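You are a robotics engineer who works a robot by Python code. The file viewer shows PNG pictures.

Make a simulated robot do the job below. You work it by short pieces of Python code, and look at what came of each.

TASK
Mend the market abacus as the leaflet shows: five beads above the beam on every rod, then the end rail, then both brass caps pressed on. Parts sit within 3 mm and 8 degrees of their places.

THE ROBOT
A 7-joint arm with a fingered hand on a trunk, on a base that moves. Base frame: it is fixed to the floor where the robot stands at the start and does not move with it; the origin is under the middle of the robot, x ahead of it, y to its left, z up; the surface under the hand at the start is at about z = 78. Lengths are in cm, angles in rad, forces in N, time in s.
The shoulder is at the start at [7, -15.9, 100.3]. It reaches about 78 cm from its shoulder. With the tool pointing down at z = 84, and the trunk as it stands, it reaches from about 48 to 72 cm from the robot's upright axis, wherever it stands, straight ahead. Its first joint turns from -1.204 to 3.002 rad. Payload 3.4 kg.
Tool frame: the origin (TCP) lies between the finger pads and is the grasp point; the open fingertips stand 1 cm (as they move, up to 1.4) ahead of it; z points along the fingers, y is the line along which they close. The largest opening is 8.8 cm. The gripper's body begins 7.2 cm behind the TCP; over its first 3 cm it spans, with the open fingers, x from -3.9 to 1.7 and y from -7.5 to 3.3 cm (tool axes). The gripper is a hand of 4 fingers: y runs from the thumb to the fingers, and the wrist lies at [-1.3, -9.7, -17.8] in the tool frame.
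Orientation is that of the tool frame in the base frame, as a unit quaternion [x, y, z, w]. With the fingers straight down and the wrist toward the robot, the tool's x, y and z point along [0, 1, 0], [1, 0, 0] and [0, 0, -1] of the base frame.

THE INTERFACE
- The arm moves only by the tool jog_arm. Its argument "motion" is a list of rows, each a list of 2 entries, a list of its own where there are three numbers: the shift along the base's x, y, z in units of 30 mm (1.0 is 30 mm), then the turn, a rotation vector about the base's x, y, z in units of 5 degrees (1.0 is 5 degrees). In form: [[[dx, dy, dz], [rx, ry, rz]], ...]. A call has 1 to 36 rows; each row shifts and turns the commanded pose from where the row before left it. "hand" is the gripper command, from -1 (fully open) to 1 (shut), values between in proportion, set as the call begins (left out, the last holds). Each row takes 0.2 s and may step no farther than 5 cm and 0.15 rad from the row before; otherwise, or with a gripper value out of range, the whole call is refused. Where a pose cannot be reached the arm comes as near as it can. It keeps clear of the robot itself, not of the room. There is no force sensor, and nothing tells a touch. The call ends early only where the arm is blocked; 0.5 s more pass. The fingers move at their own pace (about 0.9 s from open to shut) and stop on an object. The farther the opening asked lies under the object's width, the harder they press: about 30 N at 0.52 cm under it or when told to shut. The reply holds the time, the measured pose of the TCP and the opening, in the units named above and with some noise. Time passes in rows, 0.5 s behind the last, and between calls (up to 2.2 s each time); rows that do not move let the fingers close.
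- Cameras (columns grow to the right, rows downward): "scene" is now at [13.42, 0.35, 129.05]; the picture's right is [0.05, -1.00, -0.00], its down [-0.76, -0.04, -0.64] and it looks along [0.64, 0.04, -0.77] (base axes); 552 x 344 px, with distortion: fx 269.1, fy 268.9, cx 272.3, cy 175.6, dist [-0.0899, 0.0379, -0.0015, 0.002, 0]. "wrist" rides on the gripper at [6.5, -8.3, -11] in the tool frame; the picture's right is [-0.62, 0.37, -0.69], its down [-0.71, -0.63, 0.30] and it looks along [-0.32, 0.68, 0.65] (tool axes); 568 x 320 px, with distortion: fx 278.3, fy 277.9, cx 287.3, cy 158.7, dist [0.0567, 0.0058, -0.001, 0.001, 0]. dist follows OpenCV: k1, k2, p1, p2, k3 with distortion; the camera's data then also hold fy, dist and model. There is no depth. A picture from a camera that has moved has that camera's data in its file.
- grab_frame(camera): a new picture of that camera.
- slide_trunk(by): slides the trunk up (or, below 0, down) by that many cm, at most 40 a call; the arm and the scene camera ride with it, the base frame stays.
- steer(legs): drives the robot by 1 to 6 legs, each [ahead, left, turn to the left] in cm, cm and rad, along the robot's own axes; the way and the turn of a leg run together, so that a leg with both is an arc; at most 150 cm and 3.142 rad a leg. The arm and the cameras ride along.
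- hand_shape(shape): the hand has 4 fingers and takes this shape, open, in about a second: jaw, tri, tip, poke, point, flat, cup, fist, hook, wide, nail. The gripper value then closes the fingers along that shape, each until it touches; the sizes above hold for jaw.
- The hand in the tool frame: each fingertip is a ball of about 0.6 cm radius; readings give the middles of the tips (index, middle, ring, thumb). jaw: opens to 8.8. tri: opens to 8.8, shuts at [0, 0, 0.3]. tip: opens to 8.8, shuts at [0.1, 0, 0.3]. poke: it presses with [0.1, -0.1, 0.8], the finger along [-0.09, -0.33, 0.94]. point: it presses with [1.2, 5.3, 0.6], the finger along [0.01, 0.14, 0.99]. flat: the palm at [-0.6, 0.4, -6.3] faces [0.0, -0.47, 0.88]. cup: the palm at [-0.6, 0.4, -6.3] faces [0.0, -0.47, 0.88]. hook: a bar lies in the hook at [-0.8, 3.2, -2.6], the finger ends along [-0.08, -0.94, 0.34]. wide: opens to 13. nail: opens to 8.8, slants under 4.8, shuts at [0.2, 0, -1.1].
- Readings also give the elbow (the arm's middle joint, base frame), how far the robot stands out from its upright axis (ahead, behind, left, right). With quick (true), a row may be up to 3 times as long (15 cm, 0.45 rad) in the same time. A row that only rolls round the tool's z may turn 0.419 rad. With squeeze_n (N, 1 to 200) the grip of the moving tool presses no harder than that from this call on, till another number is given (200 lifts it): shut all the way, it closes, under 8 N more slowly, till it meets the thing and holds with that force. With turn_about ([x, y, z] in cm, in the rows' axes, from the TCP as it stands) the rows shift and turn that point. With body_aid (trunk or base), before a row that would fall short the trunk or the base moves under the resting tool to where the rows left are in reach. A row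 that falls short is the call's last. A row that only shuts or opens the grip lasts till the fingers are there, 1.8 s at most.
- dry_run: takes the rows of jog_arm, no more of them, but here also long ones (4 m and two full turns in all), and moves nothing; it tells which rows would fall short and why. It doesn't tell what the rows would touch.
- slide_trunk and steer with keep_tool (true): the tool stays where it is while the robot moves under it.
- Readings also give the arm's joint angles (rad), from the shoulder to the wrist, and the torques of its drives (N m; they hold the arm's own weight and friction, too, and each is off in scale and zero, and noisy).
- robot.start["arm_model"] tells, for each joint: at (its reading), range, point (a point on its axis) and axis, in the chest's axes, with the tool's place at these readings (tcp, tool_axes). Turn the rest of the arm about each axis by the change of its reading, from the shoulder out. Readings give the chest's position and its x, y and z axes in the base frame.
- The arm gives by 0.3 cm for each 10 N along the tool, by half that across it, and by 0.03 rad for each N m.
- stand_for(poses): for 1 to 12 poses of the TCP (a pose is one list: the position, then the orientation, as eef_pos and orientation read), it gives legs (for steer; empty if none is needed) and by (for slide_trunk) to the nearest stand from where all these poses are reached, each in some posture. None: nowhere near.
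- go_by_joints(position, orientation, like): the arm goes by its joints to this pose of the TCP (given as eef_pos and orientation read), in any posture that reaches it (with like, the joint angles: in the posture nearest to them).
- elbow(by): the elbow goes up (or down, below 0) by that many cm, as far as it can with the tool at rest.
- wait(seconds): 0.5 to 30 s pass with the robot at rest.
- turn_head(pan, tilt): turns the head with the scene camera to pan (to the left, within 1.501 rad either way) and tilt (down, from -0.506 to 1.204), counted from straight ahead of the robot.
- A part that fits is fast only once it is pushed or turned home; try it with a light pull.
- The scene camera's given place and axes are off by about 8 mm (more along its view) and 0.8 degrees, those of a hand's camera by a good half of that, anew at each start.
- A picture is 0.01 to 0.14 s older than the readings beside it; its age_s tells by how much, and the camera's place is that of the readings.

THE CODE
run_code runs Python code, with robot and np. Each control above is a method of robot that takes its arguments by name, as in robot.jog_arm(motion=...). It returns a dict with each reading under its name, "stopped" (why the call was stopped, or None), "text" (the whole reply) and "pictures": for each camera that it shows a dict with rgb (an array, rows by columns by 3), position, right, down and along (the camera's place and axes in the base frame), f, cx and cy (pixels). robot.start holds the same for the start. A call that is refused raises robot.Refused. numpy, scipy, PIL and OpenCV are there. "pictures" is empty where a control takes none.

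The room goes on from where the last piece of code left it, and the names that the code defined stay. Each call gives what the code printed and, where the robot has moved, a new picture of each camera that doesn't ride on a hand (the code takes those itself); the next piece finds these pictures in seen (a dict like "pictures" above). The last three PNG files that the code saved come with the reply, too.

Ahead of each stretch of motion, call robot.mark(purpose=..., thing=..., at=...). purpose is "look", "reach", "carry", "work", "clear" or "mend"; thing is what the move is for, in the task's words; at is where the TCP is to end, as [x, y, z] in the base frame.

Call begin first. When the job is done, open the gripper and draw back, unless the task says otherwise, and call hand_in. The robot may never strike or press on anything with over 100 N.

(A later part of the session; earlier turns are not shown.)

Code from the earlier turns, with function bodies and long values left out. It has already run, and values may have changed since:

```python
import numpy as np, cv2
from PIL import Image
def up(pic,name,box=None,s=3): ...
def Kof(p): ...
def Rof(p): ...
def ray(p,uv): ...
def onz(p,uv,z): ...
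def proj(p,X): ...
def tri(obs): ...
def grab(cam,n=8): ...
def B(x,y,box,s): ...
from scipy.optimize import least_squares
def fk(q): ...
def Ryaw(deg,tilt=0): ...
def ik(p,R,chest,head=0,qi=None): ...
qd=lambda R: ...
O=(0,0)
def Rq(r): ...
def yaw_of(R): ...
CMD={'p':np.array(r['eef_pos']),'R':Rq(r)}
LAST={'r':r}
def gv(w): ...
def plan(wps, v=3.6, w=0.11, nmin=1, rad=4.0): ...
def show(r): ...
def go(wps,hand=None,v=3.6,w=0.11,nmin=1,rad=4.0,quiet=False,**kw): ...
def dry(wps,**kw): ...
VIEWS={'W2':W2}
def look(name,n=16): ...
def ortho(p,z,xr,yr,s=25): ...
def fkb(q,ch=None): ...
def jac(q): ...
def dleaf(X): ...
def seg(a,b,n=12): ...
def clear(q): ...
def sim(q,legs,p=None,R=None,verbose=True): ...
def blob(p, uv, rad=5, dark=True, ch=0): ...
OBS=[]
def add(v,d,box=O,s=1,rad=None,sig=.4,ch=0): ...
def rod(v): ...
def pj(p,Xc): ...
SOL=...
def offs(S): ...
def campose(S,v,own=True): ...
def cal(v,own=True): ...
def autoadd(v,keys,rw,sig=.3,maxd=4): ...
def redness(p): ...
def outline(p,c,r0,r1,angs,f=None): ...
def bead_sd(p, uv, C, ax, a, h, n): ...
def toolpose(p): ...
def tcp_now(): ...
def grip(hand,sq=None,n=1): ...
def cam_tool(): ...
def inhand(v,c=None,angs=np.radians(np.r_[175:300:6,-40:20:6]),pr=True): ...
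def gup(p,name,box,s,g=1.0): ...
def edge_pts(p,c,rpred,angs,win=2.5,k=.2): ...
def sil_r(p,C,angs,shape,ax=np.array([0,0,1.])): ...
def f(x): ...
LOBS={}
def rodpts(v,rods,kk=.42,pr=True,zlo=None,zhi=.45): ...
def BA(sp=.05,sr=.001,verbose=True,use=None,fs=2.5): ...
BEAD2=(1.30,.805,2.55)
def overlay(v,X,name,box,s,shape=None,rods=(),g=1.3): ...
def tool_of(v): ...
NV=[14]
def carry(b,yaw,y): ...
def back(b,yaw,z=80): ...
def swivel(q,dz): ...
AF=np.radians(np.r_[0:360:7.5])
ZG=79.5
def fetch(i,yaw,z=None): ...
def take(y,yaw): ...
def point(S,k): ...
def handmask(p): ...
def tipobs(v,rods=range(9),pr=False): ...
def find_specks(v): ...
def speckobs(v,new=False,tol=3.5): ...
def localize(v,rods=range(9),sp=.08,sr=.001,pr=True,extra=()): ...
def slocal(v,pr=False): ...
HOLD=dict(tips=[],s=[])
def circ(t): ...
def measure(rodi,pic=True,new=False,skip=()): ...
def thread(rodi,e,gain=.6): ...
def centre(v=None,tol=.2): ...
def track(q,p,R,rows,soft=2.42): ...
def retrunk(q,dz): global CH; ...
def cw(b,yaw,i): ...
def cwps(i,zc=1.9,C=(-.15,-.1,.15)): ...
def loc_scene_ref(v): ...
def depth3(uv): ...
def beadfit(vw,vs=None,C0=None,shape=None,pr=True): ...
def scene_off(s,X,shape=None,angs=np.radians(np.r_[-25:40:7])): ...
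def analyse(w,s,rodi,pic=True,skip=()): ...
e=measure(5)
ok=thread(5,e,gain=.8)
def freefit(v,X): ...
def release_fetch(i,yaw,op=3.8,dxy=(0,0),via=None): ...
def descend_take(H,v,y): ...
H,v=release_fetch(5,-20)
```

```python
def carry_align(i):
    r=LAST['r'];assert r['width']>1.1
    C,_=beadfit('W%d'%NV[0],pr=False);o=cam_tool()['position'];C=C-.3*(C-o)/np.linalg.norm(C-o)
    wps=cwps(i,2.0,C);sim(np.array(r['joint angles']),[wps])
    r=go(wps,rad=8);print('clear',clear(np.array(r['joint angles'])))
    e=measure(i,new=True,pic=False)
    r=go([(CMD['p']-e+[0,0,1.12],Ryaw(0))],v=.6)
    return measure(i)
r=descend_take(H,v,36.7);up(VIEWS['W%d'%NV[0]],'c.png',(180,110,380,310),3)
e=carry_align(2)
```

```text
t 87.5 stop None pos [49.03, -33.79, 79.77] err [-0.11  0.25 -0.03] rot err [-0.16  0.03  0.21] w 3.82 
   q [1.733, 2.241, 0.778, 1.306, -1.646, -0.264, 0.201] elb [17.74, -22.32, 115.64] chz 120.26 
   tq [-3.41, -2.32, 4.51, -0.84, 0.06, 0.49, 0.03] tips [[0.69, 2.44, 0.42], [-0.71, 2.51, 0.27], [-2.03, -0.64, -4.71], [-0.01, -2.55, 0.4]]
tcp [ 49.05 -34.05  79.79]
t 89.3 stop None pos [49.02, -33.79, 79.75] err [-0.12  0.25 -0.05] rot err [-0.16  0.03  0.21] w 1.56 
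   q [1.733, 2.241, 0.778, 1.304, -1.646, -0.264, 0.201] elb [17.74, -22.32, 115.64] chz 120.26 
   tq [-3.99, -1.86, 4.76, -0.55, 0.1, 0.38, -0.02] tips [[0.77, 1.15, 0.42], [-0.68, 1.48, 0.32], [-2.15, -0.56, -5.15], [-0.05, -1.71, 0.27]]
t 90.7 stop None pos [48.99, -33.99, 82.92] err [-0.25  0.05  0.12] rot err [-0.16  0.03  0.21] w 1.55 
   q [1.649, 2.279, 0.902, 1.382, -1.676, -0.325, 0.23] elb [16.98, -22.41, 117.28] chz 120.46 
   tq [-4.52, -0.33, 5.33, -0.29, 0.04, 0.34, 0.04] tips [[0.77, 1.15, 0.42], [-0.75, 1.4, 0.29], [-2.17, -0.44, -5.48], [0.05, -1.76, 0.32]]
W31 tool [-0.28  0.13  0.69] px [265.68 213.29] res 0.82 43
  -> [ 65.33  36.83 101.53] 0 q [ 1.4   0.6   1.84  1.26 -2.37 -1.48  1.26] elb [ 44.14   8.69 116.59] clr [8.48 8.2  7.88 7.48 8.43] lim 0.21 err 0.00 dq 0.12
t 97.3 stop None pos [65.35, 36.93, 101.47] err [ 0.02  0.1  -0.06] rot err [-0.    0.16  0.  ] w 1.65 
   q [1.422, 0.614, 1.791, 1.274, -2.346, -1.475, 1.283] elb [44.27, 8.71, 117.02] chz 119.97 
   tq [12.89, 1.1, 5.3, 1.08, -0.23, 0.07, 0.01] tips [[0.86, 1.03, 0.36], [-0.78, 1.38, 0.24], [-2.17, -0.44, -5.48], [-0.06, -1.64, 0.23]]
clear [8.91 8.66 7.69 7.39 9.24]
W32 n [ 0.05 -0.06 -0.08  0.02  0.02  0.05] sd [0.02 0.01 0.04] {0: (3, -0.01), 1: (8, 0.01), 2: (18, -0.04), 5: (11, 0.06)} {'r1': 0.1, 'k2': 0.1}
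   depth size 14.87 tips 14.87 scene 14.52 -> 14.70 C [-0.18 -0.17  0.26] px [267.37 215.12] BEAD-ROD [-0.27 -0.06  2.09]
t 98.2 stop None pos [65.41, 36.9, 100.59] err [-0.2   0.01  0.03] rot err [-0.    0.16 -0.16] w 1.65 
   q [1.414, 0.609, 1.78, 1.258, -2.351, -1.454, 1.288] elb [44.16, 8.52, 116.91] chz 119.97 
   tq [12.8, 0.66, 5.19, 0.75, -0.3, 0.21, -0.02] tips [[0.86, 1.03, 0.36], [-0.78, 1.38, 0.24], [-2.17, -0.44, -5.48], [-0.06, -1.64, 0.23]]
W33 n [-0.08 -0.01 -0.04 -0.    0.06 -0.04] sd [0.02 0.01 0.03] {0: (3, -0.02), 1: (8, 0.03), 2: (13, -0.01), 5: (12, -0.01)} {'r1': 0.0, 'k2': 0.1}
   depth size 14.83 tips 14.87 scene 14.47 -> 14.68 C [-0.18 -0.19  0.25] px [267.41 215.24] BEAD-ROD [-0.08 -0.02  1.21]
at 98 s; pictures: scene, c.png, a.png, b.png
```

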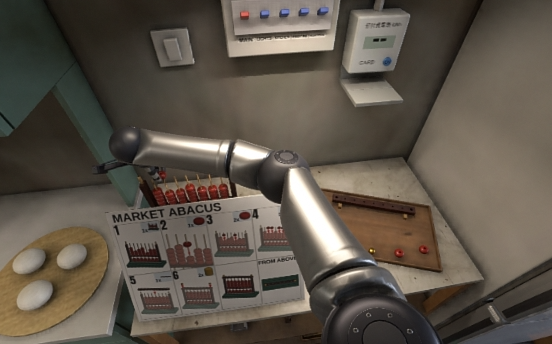

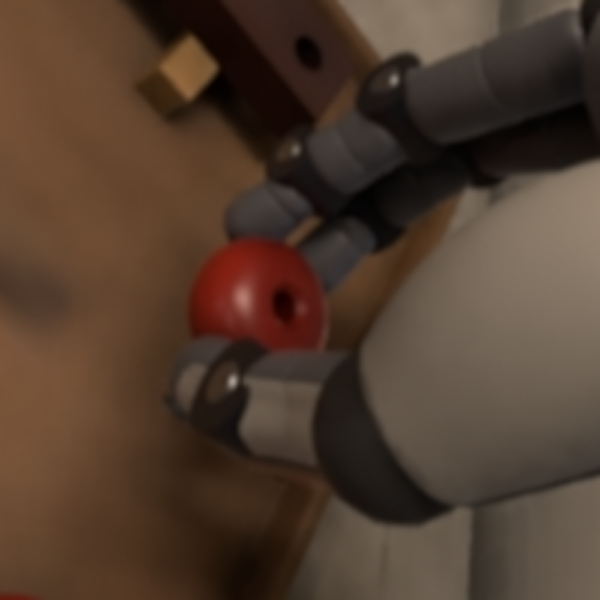

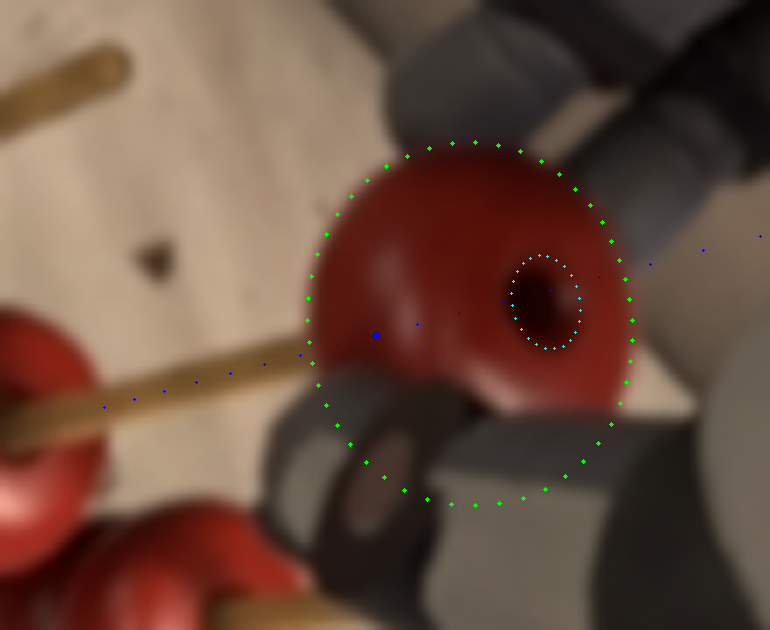

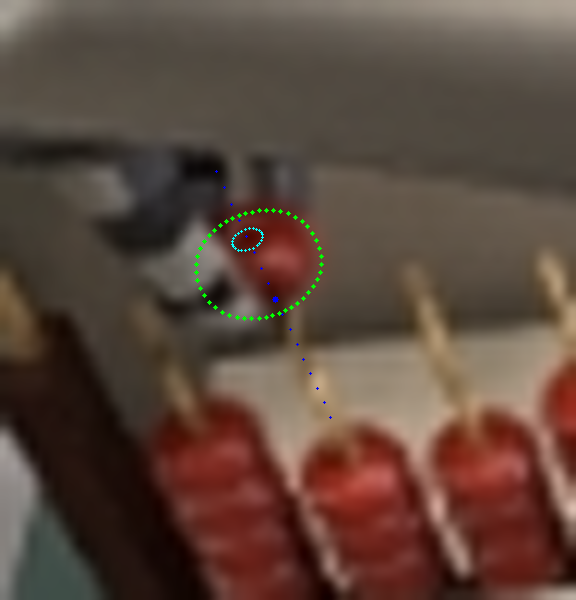

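```python
def localize(v,rods=range(9),sp=.08,sr=.001,pr=True,notip=()):
    SOL['n'+v]=np.zeros(6)
    RT=np.array([point(SOL,'r%d'%i) for i in range(9)]);upv=np.r_[SOL['lean'],1]
    for it in range(3):
        rodpts(v,rods,pr=False);L=LOBS[v]
        if it>0: tipobs(v,[i for i in rods if 0<i<8 and i not in notip]);speckobs(v)
        ob=[o for o in OBS if o[0]==v]
        if not L and not ob: print('no rods');return
        ii=np.array([o[0] for o in L],int);dr=ray(VIEWS[v],np.array([o[1] for o in L]))@Rof(VIEWS[v]) if L else np.zeros((0,3));sg=np.array([o[2] for o in L])
        X=np.array([point(SOL,o[1]) for o in ob]).reshape(-1,3);U=np.array([o[2] for o in ob]).reshape(-1,2);su=np.array([o[3] for o in ob])
        def f(x,raw=False):
            SOL['n'+v]=x;R,t=campose(SOL,v);n=np.cross(RT[ii]-t,upv);n/=np.linalg.norm(n,axis=1)[:,None];e=((dr@R.T)*n).sum(1)*VIEWS[v]['f']
            e2=pj(VIEWS[v],(X-t)@R)-U
            return (e,e2) if raw else np.r_[e/sg,(e2/su[:,None]).ravel(),x/np.r_[[sp]*3,[sr]*3]]
        r_=least_squares(f,SOL['n'+v],loss='soft_l1',f_scale=2,x_scale=[1,1,1,.05,.05,.05]);e,e2=f(r_.x,True)
    sd=np.sqrt(np.diag(np.linalg.inv(r_.jac.T@r_.jac)))
    if pr: print(v,'n',np.round(r_.x*[1,1,1,100,100,100],2),'sd',sd[:3],{int(i):(int((ii==i).sum()),round(float(e[ii==i].mean()),2)) for i in np.unique(ii)},{o[1]:round(float(np.linalg.norm(q)),1) for o,q in zip(ob,e2)})
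def analyse(w,s,rodi,pic=True,skip=()):
    localize(w,notip=(rodi,));slocal(s)
    T=point(SOL,'r%d'%rodi);Cw,Xw=beadfit(w,pr=False);t,R=tool_of(w);o=cam_tool()['position'];L=np.linalg.norm(Cw-o);d=(Cw-o)/L
    HOLD['tips'].append(VIEWS[w]['r']['fingertips']);cc=circ(np.mean(HOLD['tips'],0))+[-.03,-.01]
    Lc=L+((cc-Cw[:2])@d[:2])/(d[:2]@d[:2])
    x,l,n,res=scene_off(s,Xw);Ls=L+(x[0]+.1)/((R@d)@l) if n>=12 else np.nan
    HOLD['s'].append((L,Ls));A=np.array(HOLD['s']);Lm=A[:,0].mean();Lsm=np.nanmean(A[:,1]) if np.isfinite(A[:,1]).any() else (Lc+Lm)/2
    Lf=np.average([Lm,Lc,Lsm],weights=[1/.13**2,1/.18**2,1/.13**2]);C=o+d*Lf;Xb=t+R@C
    print('   depth size %.2f tips %.2f scene %.2f -> %.2f'%(L,Lc,Ls,Lf),'C',C,'px',proj(cam_tool(),C)[0],'BEAD-ROD',Xb-T)
    if pic:
        overlay(w,Xb,'a.png',(200,170,310,260),7,rods=[rodi])
        u=proj(cal(s),T)[0].astype(int);overlay(s,Xb,'b.png',(u[0]-22,u[1]-24,u[0]+26,u[1]+26),12,rods=[rodi])
    HOLD['px']=proj(cam_tool(),C)[0]
    return Xb-T
localize('W23',notip=(2,));C,X=beadfit('W23');print('threaded bead 2, by size:',X-point(SOL,'r2'))
ok=thread(2,e,gain=.7);print(ok)
```

```text
W23 n [ 0.06 -0.1  -0.11 -0.03  0.05 -0.05] sd [0.02 0.01 0.03] {0: (3, -0.16), 1: (8, 0.23), 2: (7, -0.14)} {'r1': 0.3, 'k2': 0.1}
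W23 tool [-0.17 -0.08  0.22] px [268.6 213.5] res 0.41 43
threaded bead 2, by size: [ 0.16 -0.17 -1.35]
t 99.2 stop None pos [65.59, 37.07, 99.73] err [-0.08  0.16  0.02] rot err [-0.    0.16  0.  ] w 1.65 
   q [1.403, 0.609, 1.77, 1.251, -2.354, -1.435, 1.293] elb [44.12, 8.64, 116.57] chz 119.97 
   tq [13.04, 1.22, 5.27, 1.07, -0.24, 0.18, -0.03] tips [[0.86, 1.03, 0.36], [-0.78, 1.38, 0.24], [-2.17, -0.44, -5.48], [-0.06, -1.64, 0.23]]
W34 n [ 0.01  0.05 -0.06 -0.03  0.01 -0.02] sd [0.02 0.01 0.03] {0: (4, -0.04), 1: (8, 0.07), 2: (8, -0.02)} {'r1': 0.2, 'k2': 0.2}
   depth size 14.81 tips 14.88 scene 14.36 -> 14.69 C [-0.18 -0.19  0.25] px [267.39 215.27] BEAD-ROD [ 0.04 -0.03  0.38]
shift px 0.0
t 100.4 stop None pos [65.54, 37.06, 98.0] err [-0.09  0.13 -0.08] rot err [-0.    0.16  0.  ] w 1.65 
   q [1.381, 0.606, 1.751, 1.244, -2.365, -1.403, 1.316] elb [44.46, 8.55, 115.84] chz 119.97 
   tq [12.9, 0.68, 5.14, 0.76, -0.3, 0.21, -0.01] tips [[0.86, 1.03, 0.36], [-0.78, 1.38, 0.24], [-2.17, -0.44, -5.48], [-0.06, -1.64, 0.23]]
W35 n [ 0.06 -0.14 -0.16  0.    0.   -0.01] sd [0.02 0.01 0.04] {0: (3, -0.07), 1: (8, 0.06)} {'r1': 0.2, 'k2': 0.0}
   depth size 14.78 tips 14.86 scene 14.29 -> 14.67 C [-0.19 -0.2   0.23] px [267.75 215.6 ] BEAD-ROD [ 0.03 -0.   -1.39]
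shift px 0.5
True
at 100 s; pictures: scene, a.png, b.png
```

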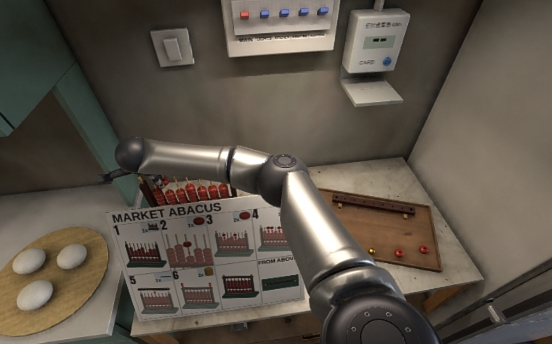

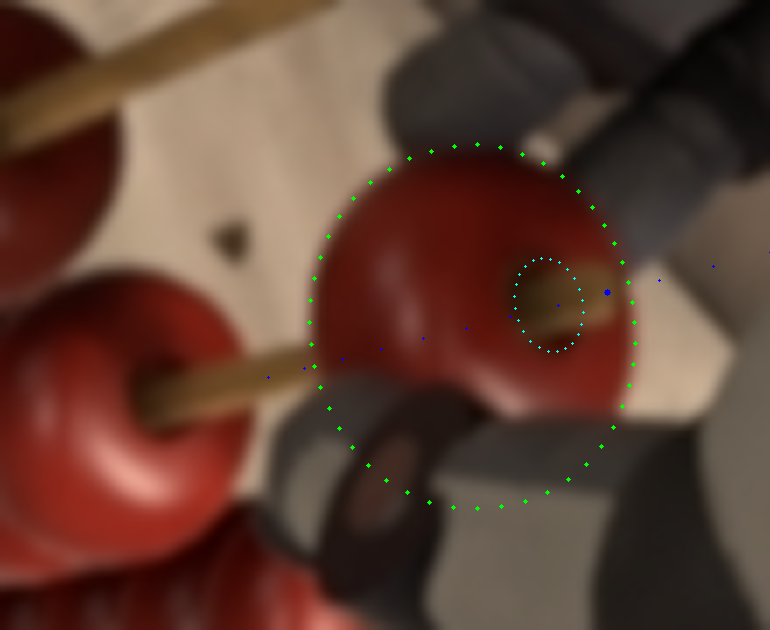

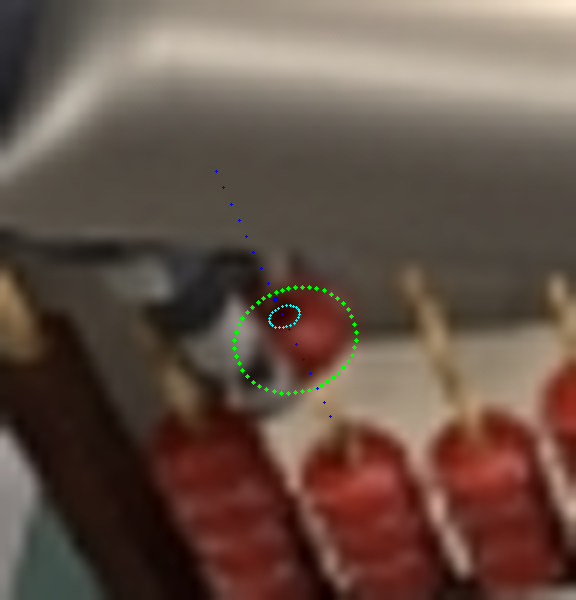

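```python
p=cal('W4')
Image.fromarray(ortho(p,79.3,(40,64),(-24,4),40)).save('a.png')
p=cal('S1');Image.fromarray(ortho(p,79.3,(34,58),(-40,-10),35)).save('b.png')
print({k:SOL[k] for k in SOL if k[0]=='b'})
for n,a,b in [('lfTR',(790,297),(902,227)),('lfBR',(786,762),(848,605)),('lfTL',(97,288),(304,152))]:
    print(n,tri([(cal('S0'),B(*a,O,3)),(cal('S1'),B(*b,O,3)),(cal('S4'),B(*{'lfTR':(905,493),'lfBR':(919,863),'lfTL':(260,566)}[n],O,3))]))
qn=np.array(LAST['r']['joint angles']);b=SOL['b0']
for yaw in [15,22]:
    via=[((65,14,105),Ryaw(0)),((62,-7,104),Ryaw(yaw*.7)),((b[0]+.5,b[1]-2,93),Ryaw(yaw))]
    sim(qn,[[((65.4,35,105),Ryaw(0))]+via+[((b[0],b[1],86),Ryaw(yaw)),((b[0],b[1],79.6),Ryaw(yaw))],via[::-1]+[((65.3,33.7,104),Ryaw(0)),((65.3,33.7,98),Ryaw(0))]])
```

```text
{'bz': array([80.23]), 'b0': array([52.34, -4.66]), 'b1': array([ 48.16, -11.51]), 'b2': array([ 51.38, -17.25]), 'b3': array([ 49.15, -22.69]), 'b4': array([ 48.32, -28.59]), 'b5': array([ 49.23, -34.14]), 'b6': array([ 43.27, -25.18]), 'b7': array([ 42.96, -32.81])}
lfTR (array([ 50.3 ,   3.71, 105.35]), [array([-0.13, -0.48]), array([0.35, 0.31]), array([-0.24,  0.17])])
lfBR (array([36.2 ,  4.11, 78.31]), [array([ 0.01, -0.12]), array([-0.15,  0.45]), array([-0.02, -0.41])])
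lfTL (array([ 51.29,  45.23, 105.18]), [array([-0.05, -0.07]), array([ 0.11, -0.06]), array([-0.07,  0.14])])
  -> [52.34 -4.66 79.6 ] 15 q [ 1.68  1.95  0.7   1.91 -2.75 -0.4   1.17] elb [ 25.63 -21.3  116.96] clr [8.37 7.49 5.71 1.38 7.46] lim 0.12 err 0.00 dq 0.19
  -> [65.3 33.7 98. ] 0 q [ 1.22  0.69  1.98  1.37 -2.48 -1.47  1.24] elb [ 43.73   5.7  113.24] clr [5.94 4.69 5.67 1.73 8.15] lim 0.18 err 0.00 dq 0.20
  -> [52.34 -4.66 79.6 ] 22 q [ 1.68  1.96  0.71  1.88 -2.57 -0.31  0.9 ] elb [ 25.48 -21.36 117.  ] clr [8.37 7.49 6.1  2.64 7.7 ] lim 0.3 err 0.00 dq 0.20
  -> [65.3 33.7 98. ] 0 q [ 1.18  0.68  2.04  1.37 -2.52 -1.49  1.21] elb [ 43.51   5.89 112.43] clr [5.48 4.12 5.67 3.   8.39] lim 0.34 err 0.00 dq 0.21
at 100 s; pictures: a.png, b.png
```

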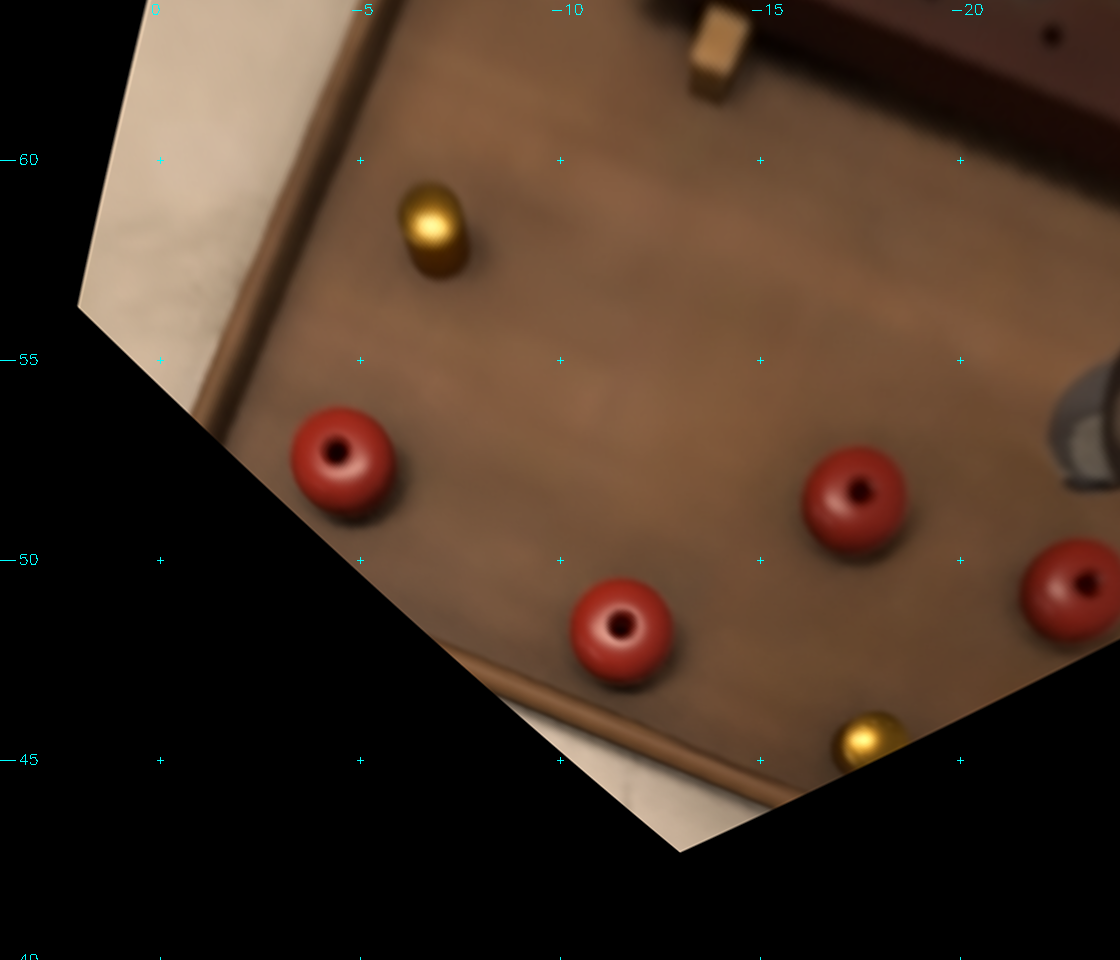

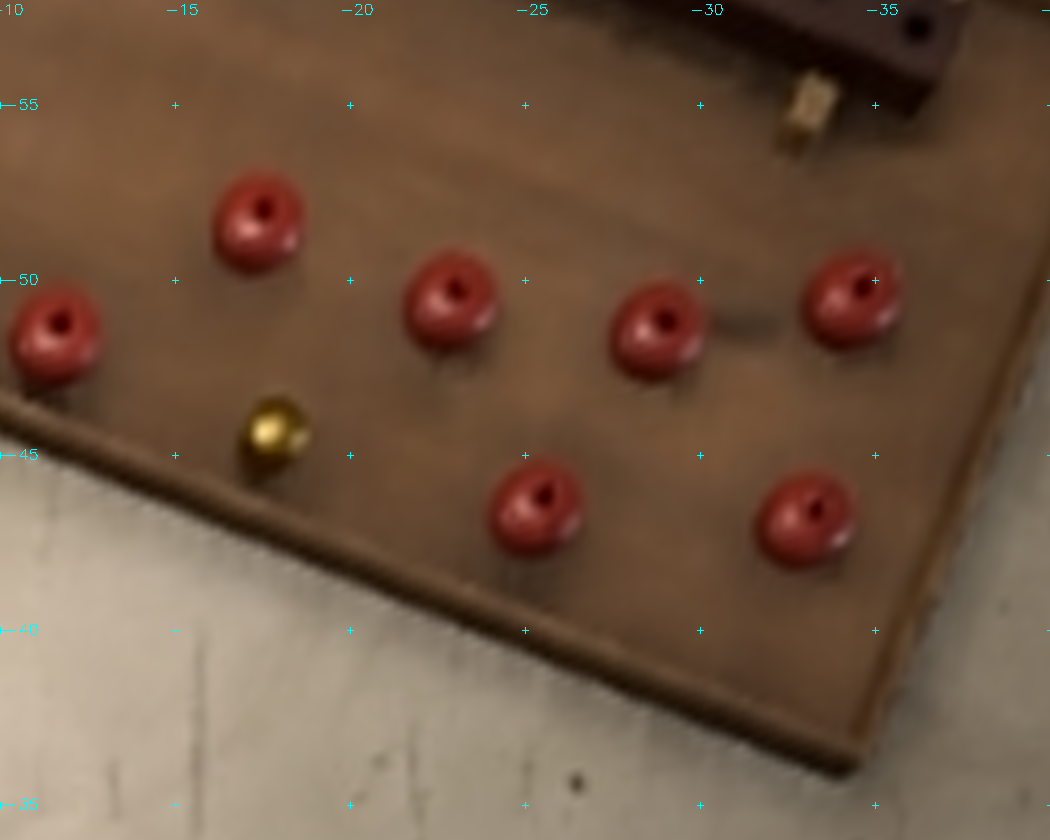

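```python
LO=np.array([36.2,3.7,78.3]);LU=np.array([14.6,0,27.]);LV=np.array([0,42.3,0])
def viaf(i,yaw):
    b=SOL['b%d'%i] if isinstance(i,int) else i
    if b[1]>-9: return [((65,14,105.5),Ryaw(0)),((62,-7.5,105),Ryaw(yaw*.7)),((b[0]+.5,b[1]-2,93),Ryaw(yaw))]
    return [((65,14,105.5),Ryaw(0)),((62.5,-5,105),Ryaw(yaw*.25)),((b[0]+1.5,b[1]+.5,92),Ryaw(yaw*.85))]
def cyc(seq,q,p):
    legs=[]
    for i,yaw,j in seq:
        b=SOL['b%d'%i];T=point(SOL,'r%d'%j);via=viaf(i,yaw)
        legs+=[[((p[0],p[1]-1,105),Ryaw(0))]+via+[((b[0],b[1],86),Ryaw(yaw)),((b[0],b[1],79.6),Ryaw(yaw))],via[::-1]+[((T[0],T[1],104),Ryaw(0)),((T[0],T[1],98),Ryaw(0))]];p=T
    return sim(q,legs)
for seq in [[(7,-60,3),(6,-50,5),(0,22,6),(1,50,7)],[(7,-20,3),(6,-40,5),(1,-85,6),(0,22,7)],[(7,-80,3),(6,-80,5),(1,-90,6),(0,22,7)]]:
    print(seq);cyc(seq,qn,CMD['p'])
```

```text
[(7, -60, 3), (6, -50, 5), (0, 22, 6), (1, 50, 7)]
  -> [ 42.96 -32.81  79.6 ] -60 q [ 1.58  2.3   0.79  1.65 -2.61 -0.71  1.8 ] elb [ 16.12 -22.93 117.91] clr [7.04 6.19 6.45 5.54 8.82] lim 0.12 err 0.00 dq 0.13
  -> [65.24 33.69 98.  ] 0 q [ 1.19  0.68  2.02  1.37 -2.51 -1.49  1.22] elb [ 43.58   5.79 112.66] clr [4.31 2.9  5.21 4.37 8.83] lim 0.15 err 0.00 dq 0.13
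  -> [ 43.27 -25.18  79.6 ] -50 q [ 1.44  2.23  0.78  1.89 -2.82 -0.76  2.02] elb [ 17.97 -22.98 120.09] clr [4.59 3.69 6.07 5.17 8.84] lim 0.05 err 0.00 dq 0.14
  -> [65.09 27.71 98.  ] 0 q [ 1.01  0.84  2.23  1.56 -2.54 -1.53  1.15] elb [ 42.59   0.51 110.75] clr [4.36 1.79 5.1  4.24 8.81] lim 0.08 err 0.00 dq 0.14
  -> [52.34 -4.66 79.6 ] 22 q [ 1.48  1.89  0.82  1.88 -2.78 -0.27  1.19] elb [ 27.22 -20.85 118.76] clr [4.53 2.5  5.94 2.67 8.11] lim 0.09 err 0.00 dq 0.30
  -> [65.02 24.72 98.  ] 0 q [ 0.87  0.88  2.4   1.64 -2.57 -1.55  1.09] elb [ 41.55  -1.65 109.33] clr [5.27 1.18 2.51 0.66 4.92] lim 0.0 err 0.00 dq 0.65
  -> [ 48.16 -11.51  79.6 ] 50 q [ 1.68  2.13  0.76  1.66 -0.85 -0.48 -1.34] elb [ 20.83 -22.46 116.59] clr [5.47 1.83 5.91 5.02 8.9 ] lim 0.0 err 0.00 dq 0.27
  -> [64.95 21.73 98.  ] 0 q [ 0.8   0.98  2.45  1.71 -2.53 -1.52  1.08] elb [ 40.85  -4.42 109.83] clr [ 7.39  1.81 -1.46 -2.38  2.34] lim 0.0 err 0.00 dq 0.55
[(7, -20, 3), (6, -40, 5), (1, -85, 6), (0, 22, 7)]
  -> [ 42.96 -32.81  79.6 ] -20 q [ 1.58  2.38  0.78  1.51 -1.92 -0.16  0.47] elb [ 13.87 -22.8  117.84] clr [7.04 6.19 6.45 5.54 8.85] lim 0.1 err 0.00 dq 0.34
  -> [65.24 33.69 98.  ] 0 q [ 1.05  0.61  2.27  1.37 -2.67 -1.56  1.11] elb [ 42.5    6.85 109.62] clr [3.35 0.91 5.21 4.37 8.87] lim 0.01 err 0.00 dq 0.22
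  -> [ 43.27 -25.18  79.6 ] -40 q [ 1.44  2.27  0.78  1.87 -2.86 -0.62  1.9 ] elb [ 16.76 -23.02 120.17] clr [3.42 1.6  6.07 5.17 8.85] lim 0.0 err 0.29 dq 0.17
  -> [65.09 27.71 98.  ] 0 q [ 0.94  0.8   2.35  1.56 -2.61 -1.56  1.1 ] elb [ 42.12   1.07 109.3 ] clr [3.9  0.93 5.1  4.24 8.59] lim 0.0 err 0.00 dq 0.20
  -> [ 48.16 -11.51  79.6 ] -85 q [ 0.45  1.64  1.82  1.9  -2.23 -1.3   2.73] elb [ 34.05 -16.86 119.66] clr [3.97 0.67 0.67 1.76 7.97] lim 0.0 err 0.00 dq 0.16
  -> [65.02 24.72 98.  ] 0 q [ 0.88  0.89  2.38  1.64 -2.56 -1.54  1.1 ] elb [ 41.63  -1.76 109.58] clr [5.39 0.77 0.77 1.71 7.94] lim 0.0 err 0.00 dq 0.16
  -> [52.34 -4.66 79.6 ] 22 q [ 1.46  1.88  0.84  1.88 -2.8  -0.26  1.22] elb [ 27.37 -20.8  118.91] clr [5.57 1.96 5.89 2.67 8.11] lim 0.0 err 0.00 dq 0.31
  -> [64.95 21.73 98.  ] 0 q [ 0.82  0.99  2.42  1.71 -2.52 -1.51  1.09] elb [ 40.95  -4.55 110.18] clr [7.57 2.   4.98 2.97 8.67] lim 0.0 err 0.00 dq 0.36
[(7, -80, 3), (6, -80, 5), (1, -90, 6), (0, 22, 7)]
  -> [ 42.96 -32.81  79.6 ] -80 q [ 1.59  2.2   0.79  1.63 -2.48 -0.95  2.05] elb [ 18.9  -22.82 117.77] clr [7.04 6.2  6.46 5.55 8.82] lim 0.17 err 0.00 dq 0.14
  -> [65.24 33.69 98.  ] 0 q [ 1.31  0.72  1.83  1.37 -2.4  -1.43  1.3 ] elb [ 44.11   5.39 114.93] clr [5.72 4.57 5.21 4.37 8.81] lim 0.18 err 0.00 dq 0.13
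  -> [ 43.27 -25.18  79.6 ] -80 q [ 1.35  2.03  0.86  1.85 -2.48 -1.05  2.4 ] elb [ 23.47 -22.13 120.59] clr [6.11 5.39 6.07 5.17 8.81] lim 0.24 err 0.00 dq 0.14
  -> [65.09 27.71 98.  ] 0 q [ 1.22  0.91  1.92  1.56 -2.4  -1.43  1.27] elb [ 43.47  -0.35 114.43] clr [6.39 4.31 5.1  4.24 8.81] lim 0.25 err 0.00 dq 0.13
  -> [ 48.16 -11.51  79.6 ] -90 q [ 0.94  1.62  1.37  1.87 -2.19 -1.35  2.74] elb [ 33.83 -17.   118.86] clr [6.76 0.52 0.52 2.28 7.85] lim 0.26 err 0.00 dq 0.14
  -> [65.02 24.72 98.  ] 0 q [ 1.18  1.01  1.95  1.64 -2.38 -1.41  1.26] elb [ 42.81  -3.08 114.62] clr [8.02 0.51 0.51 2.28 7.85] lim 0.29 err 0.00 dq 0.14
  -> [52.34 -4.66 79.6 ] 22 q [ 1.6   1.93  0.75  1.88 -2.65 -0.29  1.02] elb [ 26.24 -21.17 117.79] clr [8.38 5.31 5.89 2.67 8.11] lim 0.21 err 0.00 dq 0.23
  -> [64.95 21.73 98.  ] 0 q [ 0.82  0.99  2.42  1.71 -2.52 -1.51  1.09] elb [ 40.95  -4.55 110.18] clr [7.57 2.   4.98 2.97 8.67] lim 0.0 err 0.00 dq 0.24
at 100 s; pictures: none, as the robot has not moved
```

```python
def cwps(i,zc=1.9,C=(-.15,-.1,.15)):
    T=point(SOL,'r%d'%i);b=CMD['p'];yaw=yaw_of(CMD['R']);tg=T+[0,0,zc]-Ryaw(0)@np.array(C)
    return viaf(b[:2].copy(),yaw)[::-1]+[((tg[0],tg[1]-.5,104.3),Ryaw(0)),(tg,Ryaw(0))]
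def descend_take(H,v,y):
    t,R=tool_of(v);d=np.r_[H[:2],79.56]-R@np.array([.05,.05,0])-t
    r=go([(CMD['p']+[d[0],d[1],-.8],CMD['R']),(CMD['p']+d,CMD['R'])],v=.9,rad=.3)
    z=tcp_now()[0][2];print('tcp',tcp_now()[0])
    if (z+r['eef_pos'][2])/2>79.74: r=go([(CMD['p']+[0,0,79.55-z],CMD['R'])],v=.6);print('tcp',tcp_now()[0])
    return take(y,0)
H,v=release_fetch(7,-80,via=viaf(7,-80))
```

```text
t 101.7 stop None pos [65.55, 37.04, 97.99] err [-0.08  0.11 -0.09] rot err [-0.    0.16  0.  ] w 3.78 
   q [1.381, 0.606, 1.751, 1.244, -2.365, -1.403, 1.316] elb [44.46, 8.55, 115.84] chz 119.97 
   tq [13.28, 0.65, 5.24, 0.89, -0.28, 0.13, 0.0] tips [[0.75, 2.48, 0.41], [-0.83, 2.41, 0.28], [-2.11, -0.66, -4.74], [-0.01, -2.56, 0.23]]
  -> [ 42.96 -32.81  81.6 ] -80 q [ 1.54  2.24  0.88  1.68 -2.45 -0.98  2.01] elb [ 17.93 -22.95 118.71] clr [7.06 6.2  6.45 5.54 8.81] lim 0.17 err 0.00 dq 0.13
t 107.9 stop None pos [42.79, -32.71, 81.74] err [-0.17  0.1   0.14] rot err [ 0.12 -0.1  -0.02] w 3.79 
   q [1.536, 2.241, 0.867, 1.691, -2.461, -0.976, 2.023] elb [17.89, -22.48, 119.09] chz 120.43 
   tq [-3.04, 0.92, 4.18, -0.52, -0.25, -0.09, 0.0] tips [[0.78, 2.51, 0.29], [-0.83, 2.41, 0.28], [-2.11, -0.66, -4.74], [-0.01, -2.56, 0.23]]
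W36 bead by hole [ 43.05 -32.6   80.23] map [ 42.96 -32.81  79.6 ] tcp [ 42.46 -32.6   81.6 ]
at 108 s; pictures: scene, a.png
```

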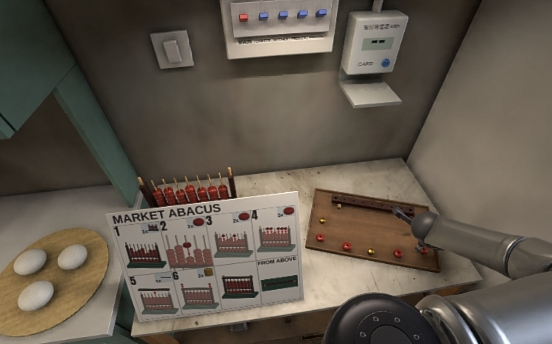

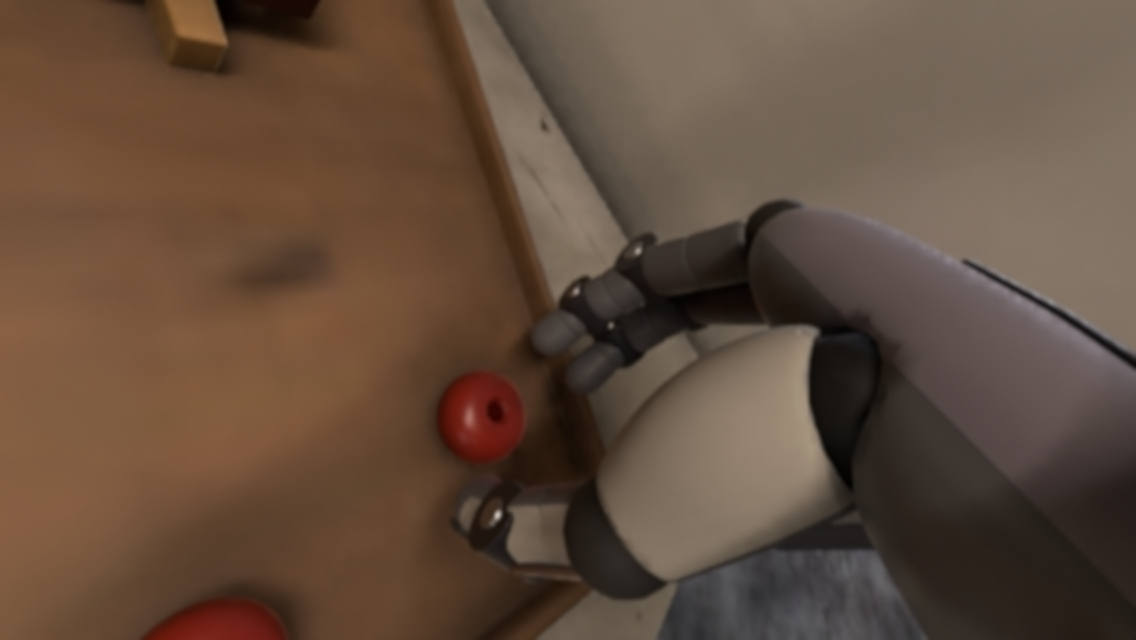

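```python
r=descend_take(H,v,33.7)
```

```text
t 109.2 stop None pos [43.27, -32.84, 79.71] err [-0.22 -0.07  0.15] rot err [-0.11 -0.01  0.21] w 3.78 
   q [1.599, 2.183, 0.77, 1.611, -2.478, -0.934, 2.063] elb [19.18, -22.43, 118.07] chz 120.49 
   tq [-2.76, -0.73, 3.34, -0.25, 0.09, 0.04, -0.04] tips [[0.78, 2.51, 0.29], [-0.83, 2.41, 0.28], [-2.11, -0.66, -4.74], [-0.01, -2.56, 0.23]]
tcp [ 42.87 -32.82  79.45]
t 110.1 stop None pos [43.26, -32.96, 79.72] err [-0.23 -0.19  0.16] rot err [-0.22 -0.13 -0.02] w 2.44 
   q [1.597, 2.185, 0.771, 1.609, -2.48, -0.934, 2.063] elb [19.18, -22.43, 118.07] chz 120.48 
   tq [-2.73, -0.27, 2.68, 1.16, 0.42, 0.17, -0.07] tips [[0.81, 1.93, 0.43], [-0.68, 1.54, 0.27], [-2.11, -0.66, -4.74], [0.01, -1.92, 0.19]]
t 112.2 stop None pos [43.38, -32.81, 82.51] err [-0.21 -0.04 -0.05] rot err [ 0.13 -0.22  0.1 ] w 1.67 
   q [1.518, 2.236, 0.904, 1.691, -2.435, -0.986, 2.004] elb [17.99, -22.69, 119.57] chz 120.46 
   tq [-3.02, 0.34, 4.59, -0.52, -0.17, -0.28, -0.02] tips [[0.7, 1.16, 0.33], [-0.71, 1.44, 0.26], [-2.13, -0.4, -5.34], [0.01, -1.52, 0.2]]
W37 tool [-0.59  0.33  0.71] px [270.7  214.28] res 0.65 36
at 112 s; pictures: scene, a.png
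```

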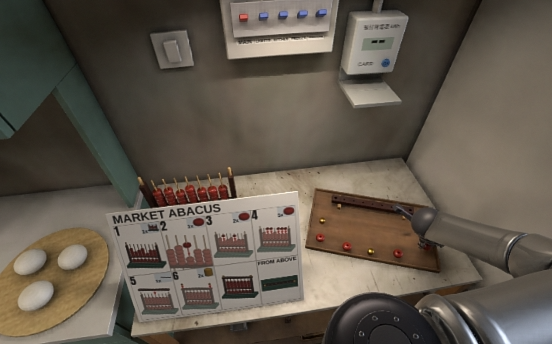

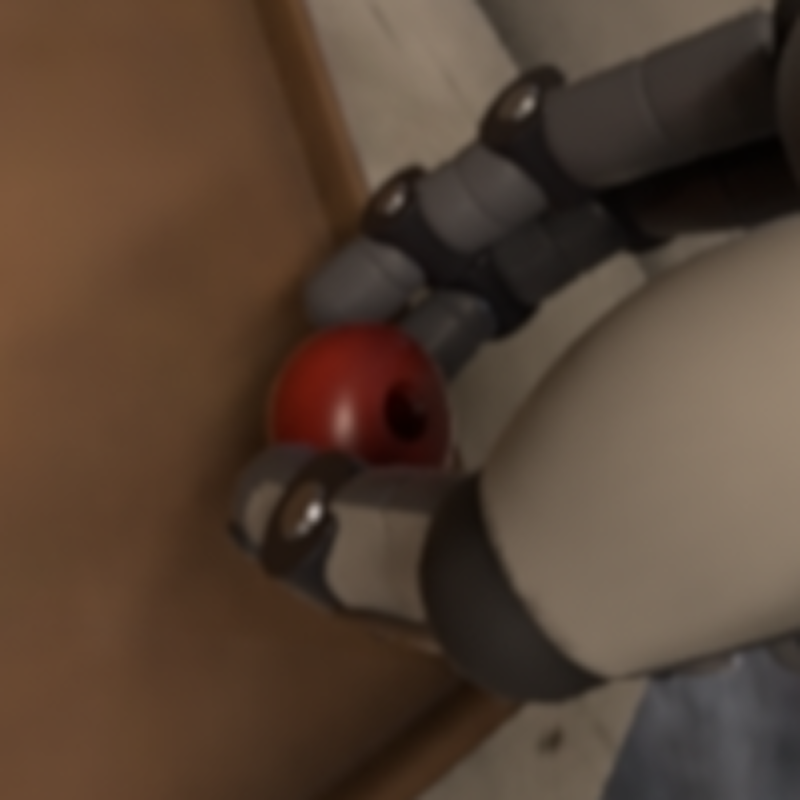

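```python
def tiltcheck():
    w='W%d'%NV[0];ct=cam_tool();C,_=beadfit(w,pr=False);uv=proj(ct,C-[0,0,.635])[0];h=blob(VIEWS[w],uv,7.5);print('hole-pred',h-uv)
def carry_align(i,C=None):
    r=LAST['r'];assert r['width']>1.1
    if C is None:
        C,_=beadfit('W%d'%NV[0],pr=False);o=cam_tool()['position'];d=C-o;C=o+d*(.18-o[2])/d[2]
    wps=cwps(i,2.0,C);sim(np.array(r['joint angles']),[wps])
    r=go(wps,rad=8);print('clear',clear(np.array(r['joint angles'])))
    e=measure(i,new=True,pic=False);tiltcheck()
    r=go([(CMD['p']-e+[0,0,1.14],Ryaw(0))],v=.6)
    e=measure(i);tiltcheck();return e
e=carry_align(3)
```

```text
-> [ 65.29  33.97 101.24] 0 q [ 1.37  0.71  1.84  1.37 -2.36 -1.48  1.27] elb [ 44.34   5.71 116.38] clr [6.83 6.64 7.25 6.5  8.83] lim 0.2 err 0.00 dq 0.12
t 118.3 stop None pos [65.36, 34.11, 101.14] err [ 0.07  0.14 -0.1 ] rot err [-0.08  0.08 -0.16] w 1.82 
   q [1.377, 0.714, 1.824, 1.379, -2.356, -1.477, 1.281] elb [44.37, 5.62, 116.79] chz 120.43 
   tq [12.6, 1.38, 5.57, 1.34, -0.29, 0.04, 0.04] tips [[0.73, 1.22, 0.21], [-0.71, 1.44, 0.26], [-2.16, -0.34, -5.48], [0.01, -1.52, 0.2]]
clear [6.85 6.58 6.94 6.19 9.35]
W38 n [-0.   -0.03  0.04 -0.01  0.05 -0.07] sd [0.02 0.01 0.03] {1: (8, 0.02), 2: (6, 0.0), 3: (13, -0.01), 5: (6, 0.01), 6: (11, -0.01)} {'r1': 0.1, 'r2': 0.0, 'k0': 0.3, 'k1': 0.6}
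   depth size 15.25 tips 14.73 scene 14.58 -> 14.88 C [-0.37 -0.01  0.27] px [271.02 215.06] BEAD-ROD [-0.01 -0.09  1.81]
hole-pred [1.22 1.01]
t 119.4 stop None pos [65.28, 34.04, 100.6] err [-0.01 -0.02  0.02] rot err [-0.08  0.08 -0.16] w 1.8 
   q [1.368, 0.717, 1.817, 1.384, -2.36, -1.466, 1.29] elb [44.5, 5.65, 116.81] chz 120.43 
   tq [12.26, 0.52, 5.32, 1.12, -0.33, 0.16, 0.01] tips [[0.73, 1.22, 0.21], [-0.82, 1.31, 0.33], [-2.16, -0.34, -5.48], [0.01, -1.52, 0.2]]
W39 n [ 0.02 -0.03 -0.04 -0.06  0.04 -0.06] sd [0.02 0.01 0.03] {1: (8, -0.0), 2: (8, 0.02), 3: (11, 0.0), 5: (3, -0.0), 6: (12, 0.0)} {'r1': 0.1, 'r2': 0.1, 'k0': 0.2, 'k1': 0.2}
   depth size 15.07 tips 14.68 scene 14.55 -> 14.82 C [-0.37 -0.05  0.23] px [271.04 215.56] BEAD-ROD [-0.14 -0.17  1.25]
hole-pred [0.56 0.84]
at 119 s; pictures: scene, a.png, b.png
```

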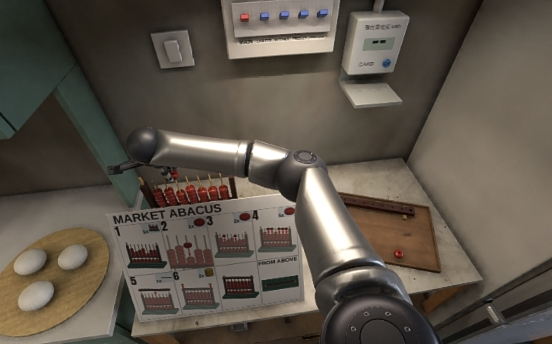

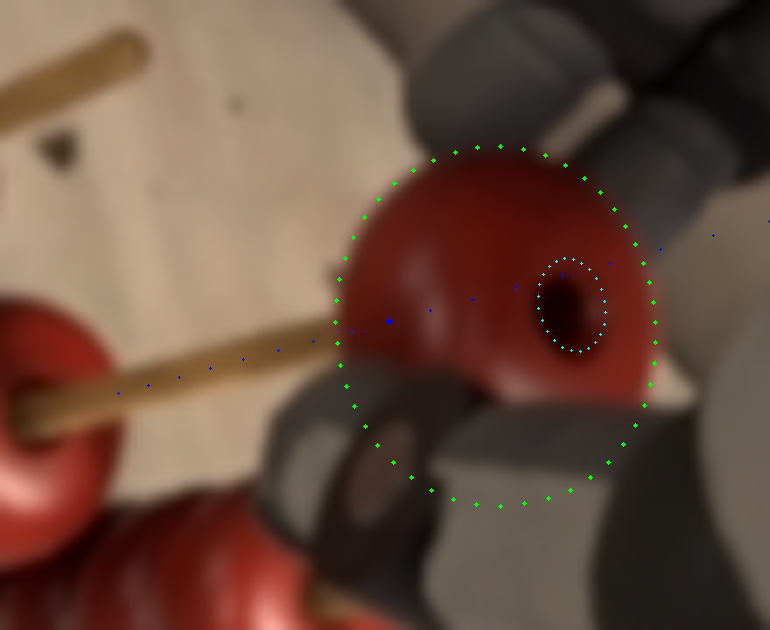

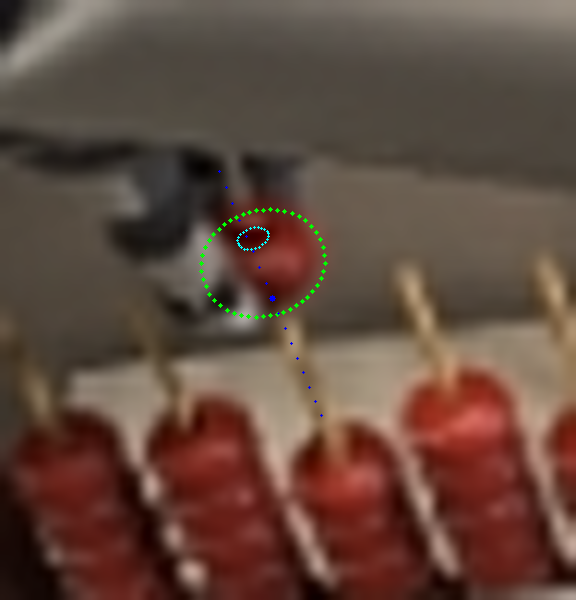

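```python
def analyse(w,s,rodi,pic=True,skip=()):
    localize(w,notip=(rodi,));slocal(s);ct=cam_tool()
    T=point(SOL,'r%d'%rodi);Cw,Xw=beadfit(w,pr=False);t,R=tool_of(w);o=ct['position'];L=np.linalg.norm(Cw-o);d=(Cw-o)/L
    uv=proj(ct,Cw-[0,0,.635])[0];hp=blob(VIEWS[w],uv,7.5)-uv
    if skip: hp=np.mean([h[2:] for h in HOLD['s']],0)
    HOLD['tips'].append(VIEWS[w]['r']['fingertips']);cc=circ(np.mean(HOLD['tips'],0))+[-.03,-.01]
    Lc=L+((cc-Cw[:2])@d[:2])/(d[:2]@d[:2])
    x,l,n,res=scene_off(s,Xw);Ls=L+(x[0]+.1)/((R@d)@l)+np.interp(rodi,[2,5],[.15,0]) if n>=12 else np.nan
    HOLD['s'].append((L-.2*hp[0],Ls,*hp));A=np.array(HOLD['s']);Lm=A[:,0].mean();Lsm=np.nanmean(A[:,1]) if np.isfinite(A[:,1]).any() else (Lc+Lm)/2
    Lf=np.average([Lm,Lc,Lsm],weights=[1/.15**2,1/.17**2,1/.13**2]);C=o+d*Lf
    hm=A[:,2:].mean(0)-[0,-.2];Cb=C-.5*.053*(hm[0]*1.4*np.array([-.62,.78,0])+hm[1]*np.array([-.78,-.62,0]));Xb=t+R@Cb
    print('   depth size %.2f tips %.2f scene %.2f -> %.2f'%(L,Lc,Ls,Lf),'hole',hp,'C',C,'px',proj(ct,C)[0],'BEAD-ROD',Xb-T)
    if pic:
        overlay(w,t+R@C,'a.png',(200,170,310,260),7,rods=[rodi])
        u=proj(cal(s),T)[0].astype(int);overlay(s,t+R@C,'b.png',(u[0]-22,u[1]-24,u[0]+26,u[1]+26),12,rods=[rodi])
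    HOLD['px']=proj(ct,C)[0]
    return Xb-T
HOLD.update(tips=[],s=[]);analyse('W38','S38',3,False);e=analyse('W39','S39',3,False)
r=go([(CMD['p']-e+[0,0,1.08],Ryaw(0))],v=.6)
e=measure(3)
```

```text
W38 n [-0.   -0.03  0.04 -0.01  0.05 -0.07] sd [0.02 0.01 0.03] {1: (8, 0.02), 2: (6, 0.0), 3: (13, -0.01), 5: (6, 0.01), 6: (11, -0.01)} {'r1': 0.2, 'r2': 0.0, 'k0': 0.3, 'k1': 0.6}
   depth size 15.25 tips 14.73 scene 14.68 -> 14.80 hole [1.22 1.01] C [-0.34 -0.05  0.21] px [271.02 215.06] BEAD-ROD [-0.07 -0.    1.87]
W39 n [ 0.02 -0.03 -0.04 -0.06  0.03 -0.06] sd [0.02 0.01 0.03] {1: (8, -0.0), 2: (8, 0.03), 3: (11, 0.0), 5: (3, -0.0), 6: (12, 0.0)} {'r1': 0.1, 'r2': 0.1, 'k0': 0.2, 'k1': 0.2}
   depth size 15.07 tips 14.68 scene 14.65 -> 14.77 hole [0.56 0.84] C [-0.34 -0.08  0.19] px [271.04 215.56] BEAD-ROD [-0.17 -0.1   1.29]
t 119.9 stop None pos [65.28, 34.16, 100.4] err [-0.19 -0.    0.03] rot err [-0.08  0.24 -0.  ] w 1.8 
   q [1.367, 0.712, 1.813, 1.374, -2.361, -1.459, 1.288] elb [44.46, 5.8, 116.55] chz 120.43 
   tq [12.4, 0.6, 5.34, 0.72, -0.34, 0.22, 0.0] tips [[0.73, 1.22, 0.21], [-0.82, 1.31, 0.33], [-2.16, -0.34, -5.48], [0.01, -1.52, 0.2]]
W40 n [-0.05 -0.02 -0.07 -0.03  0.04 -0.04] sd [0.02 0.01 0.03] {1: (8, 0.0), 2: (7, 0.04), 3: (8, -0.06), 5: (3, 0.03), 6: (11, 0.01)} {'r1': 0.1, 'r2': 0.1, 'k0': 0.3, 'k1': 0.3}
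   depth size 15.03 tips 14.67 scene 14.57 -> 14.75 hole [0.66 0.85] C [-0.34 -0.1   0.18] px [270.99 215.68] BEAD-ROD [-0.06  0.01  1.09]
at 120 s; pictures: scene, a.png, b.png
```

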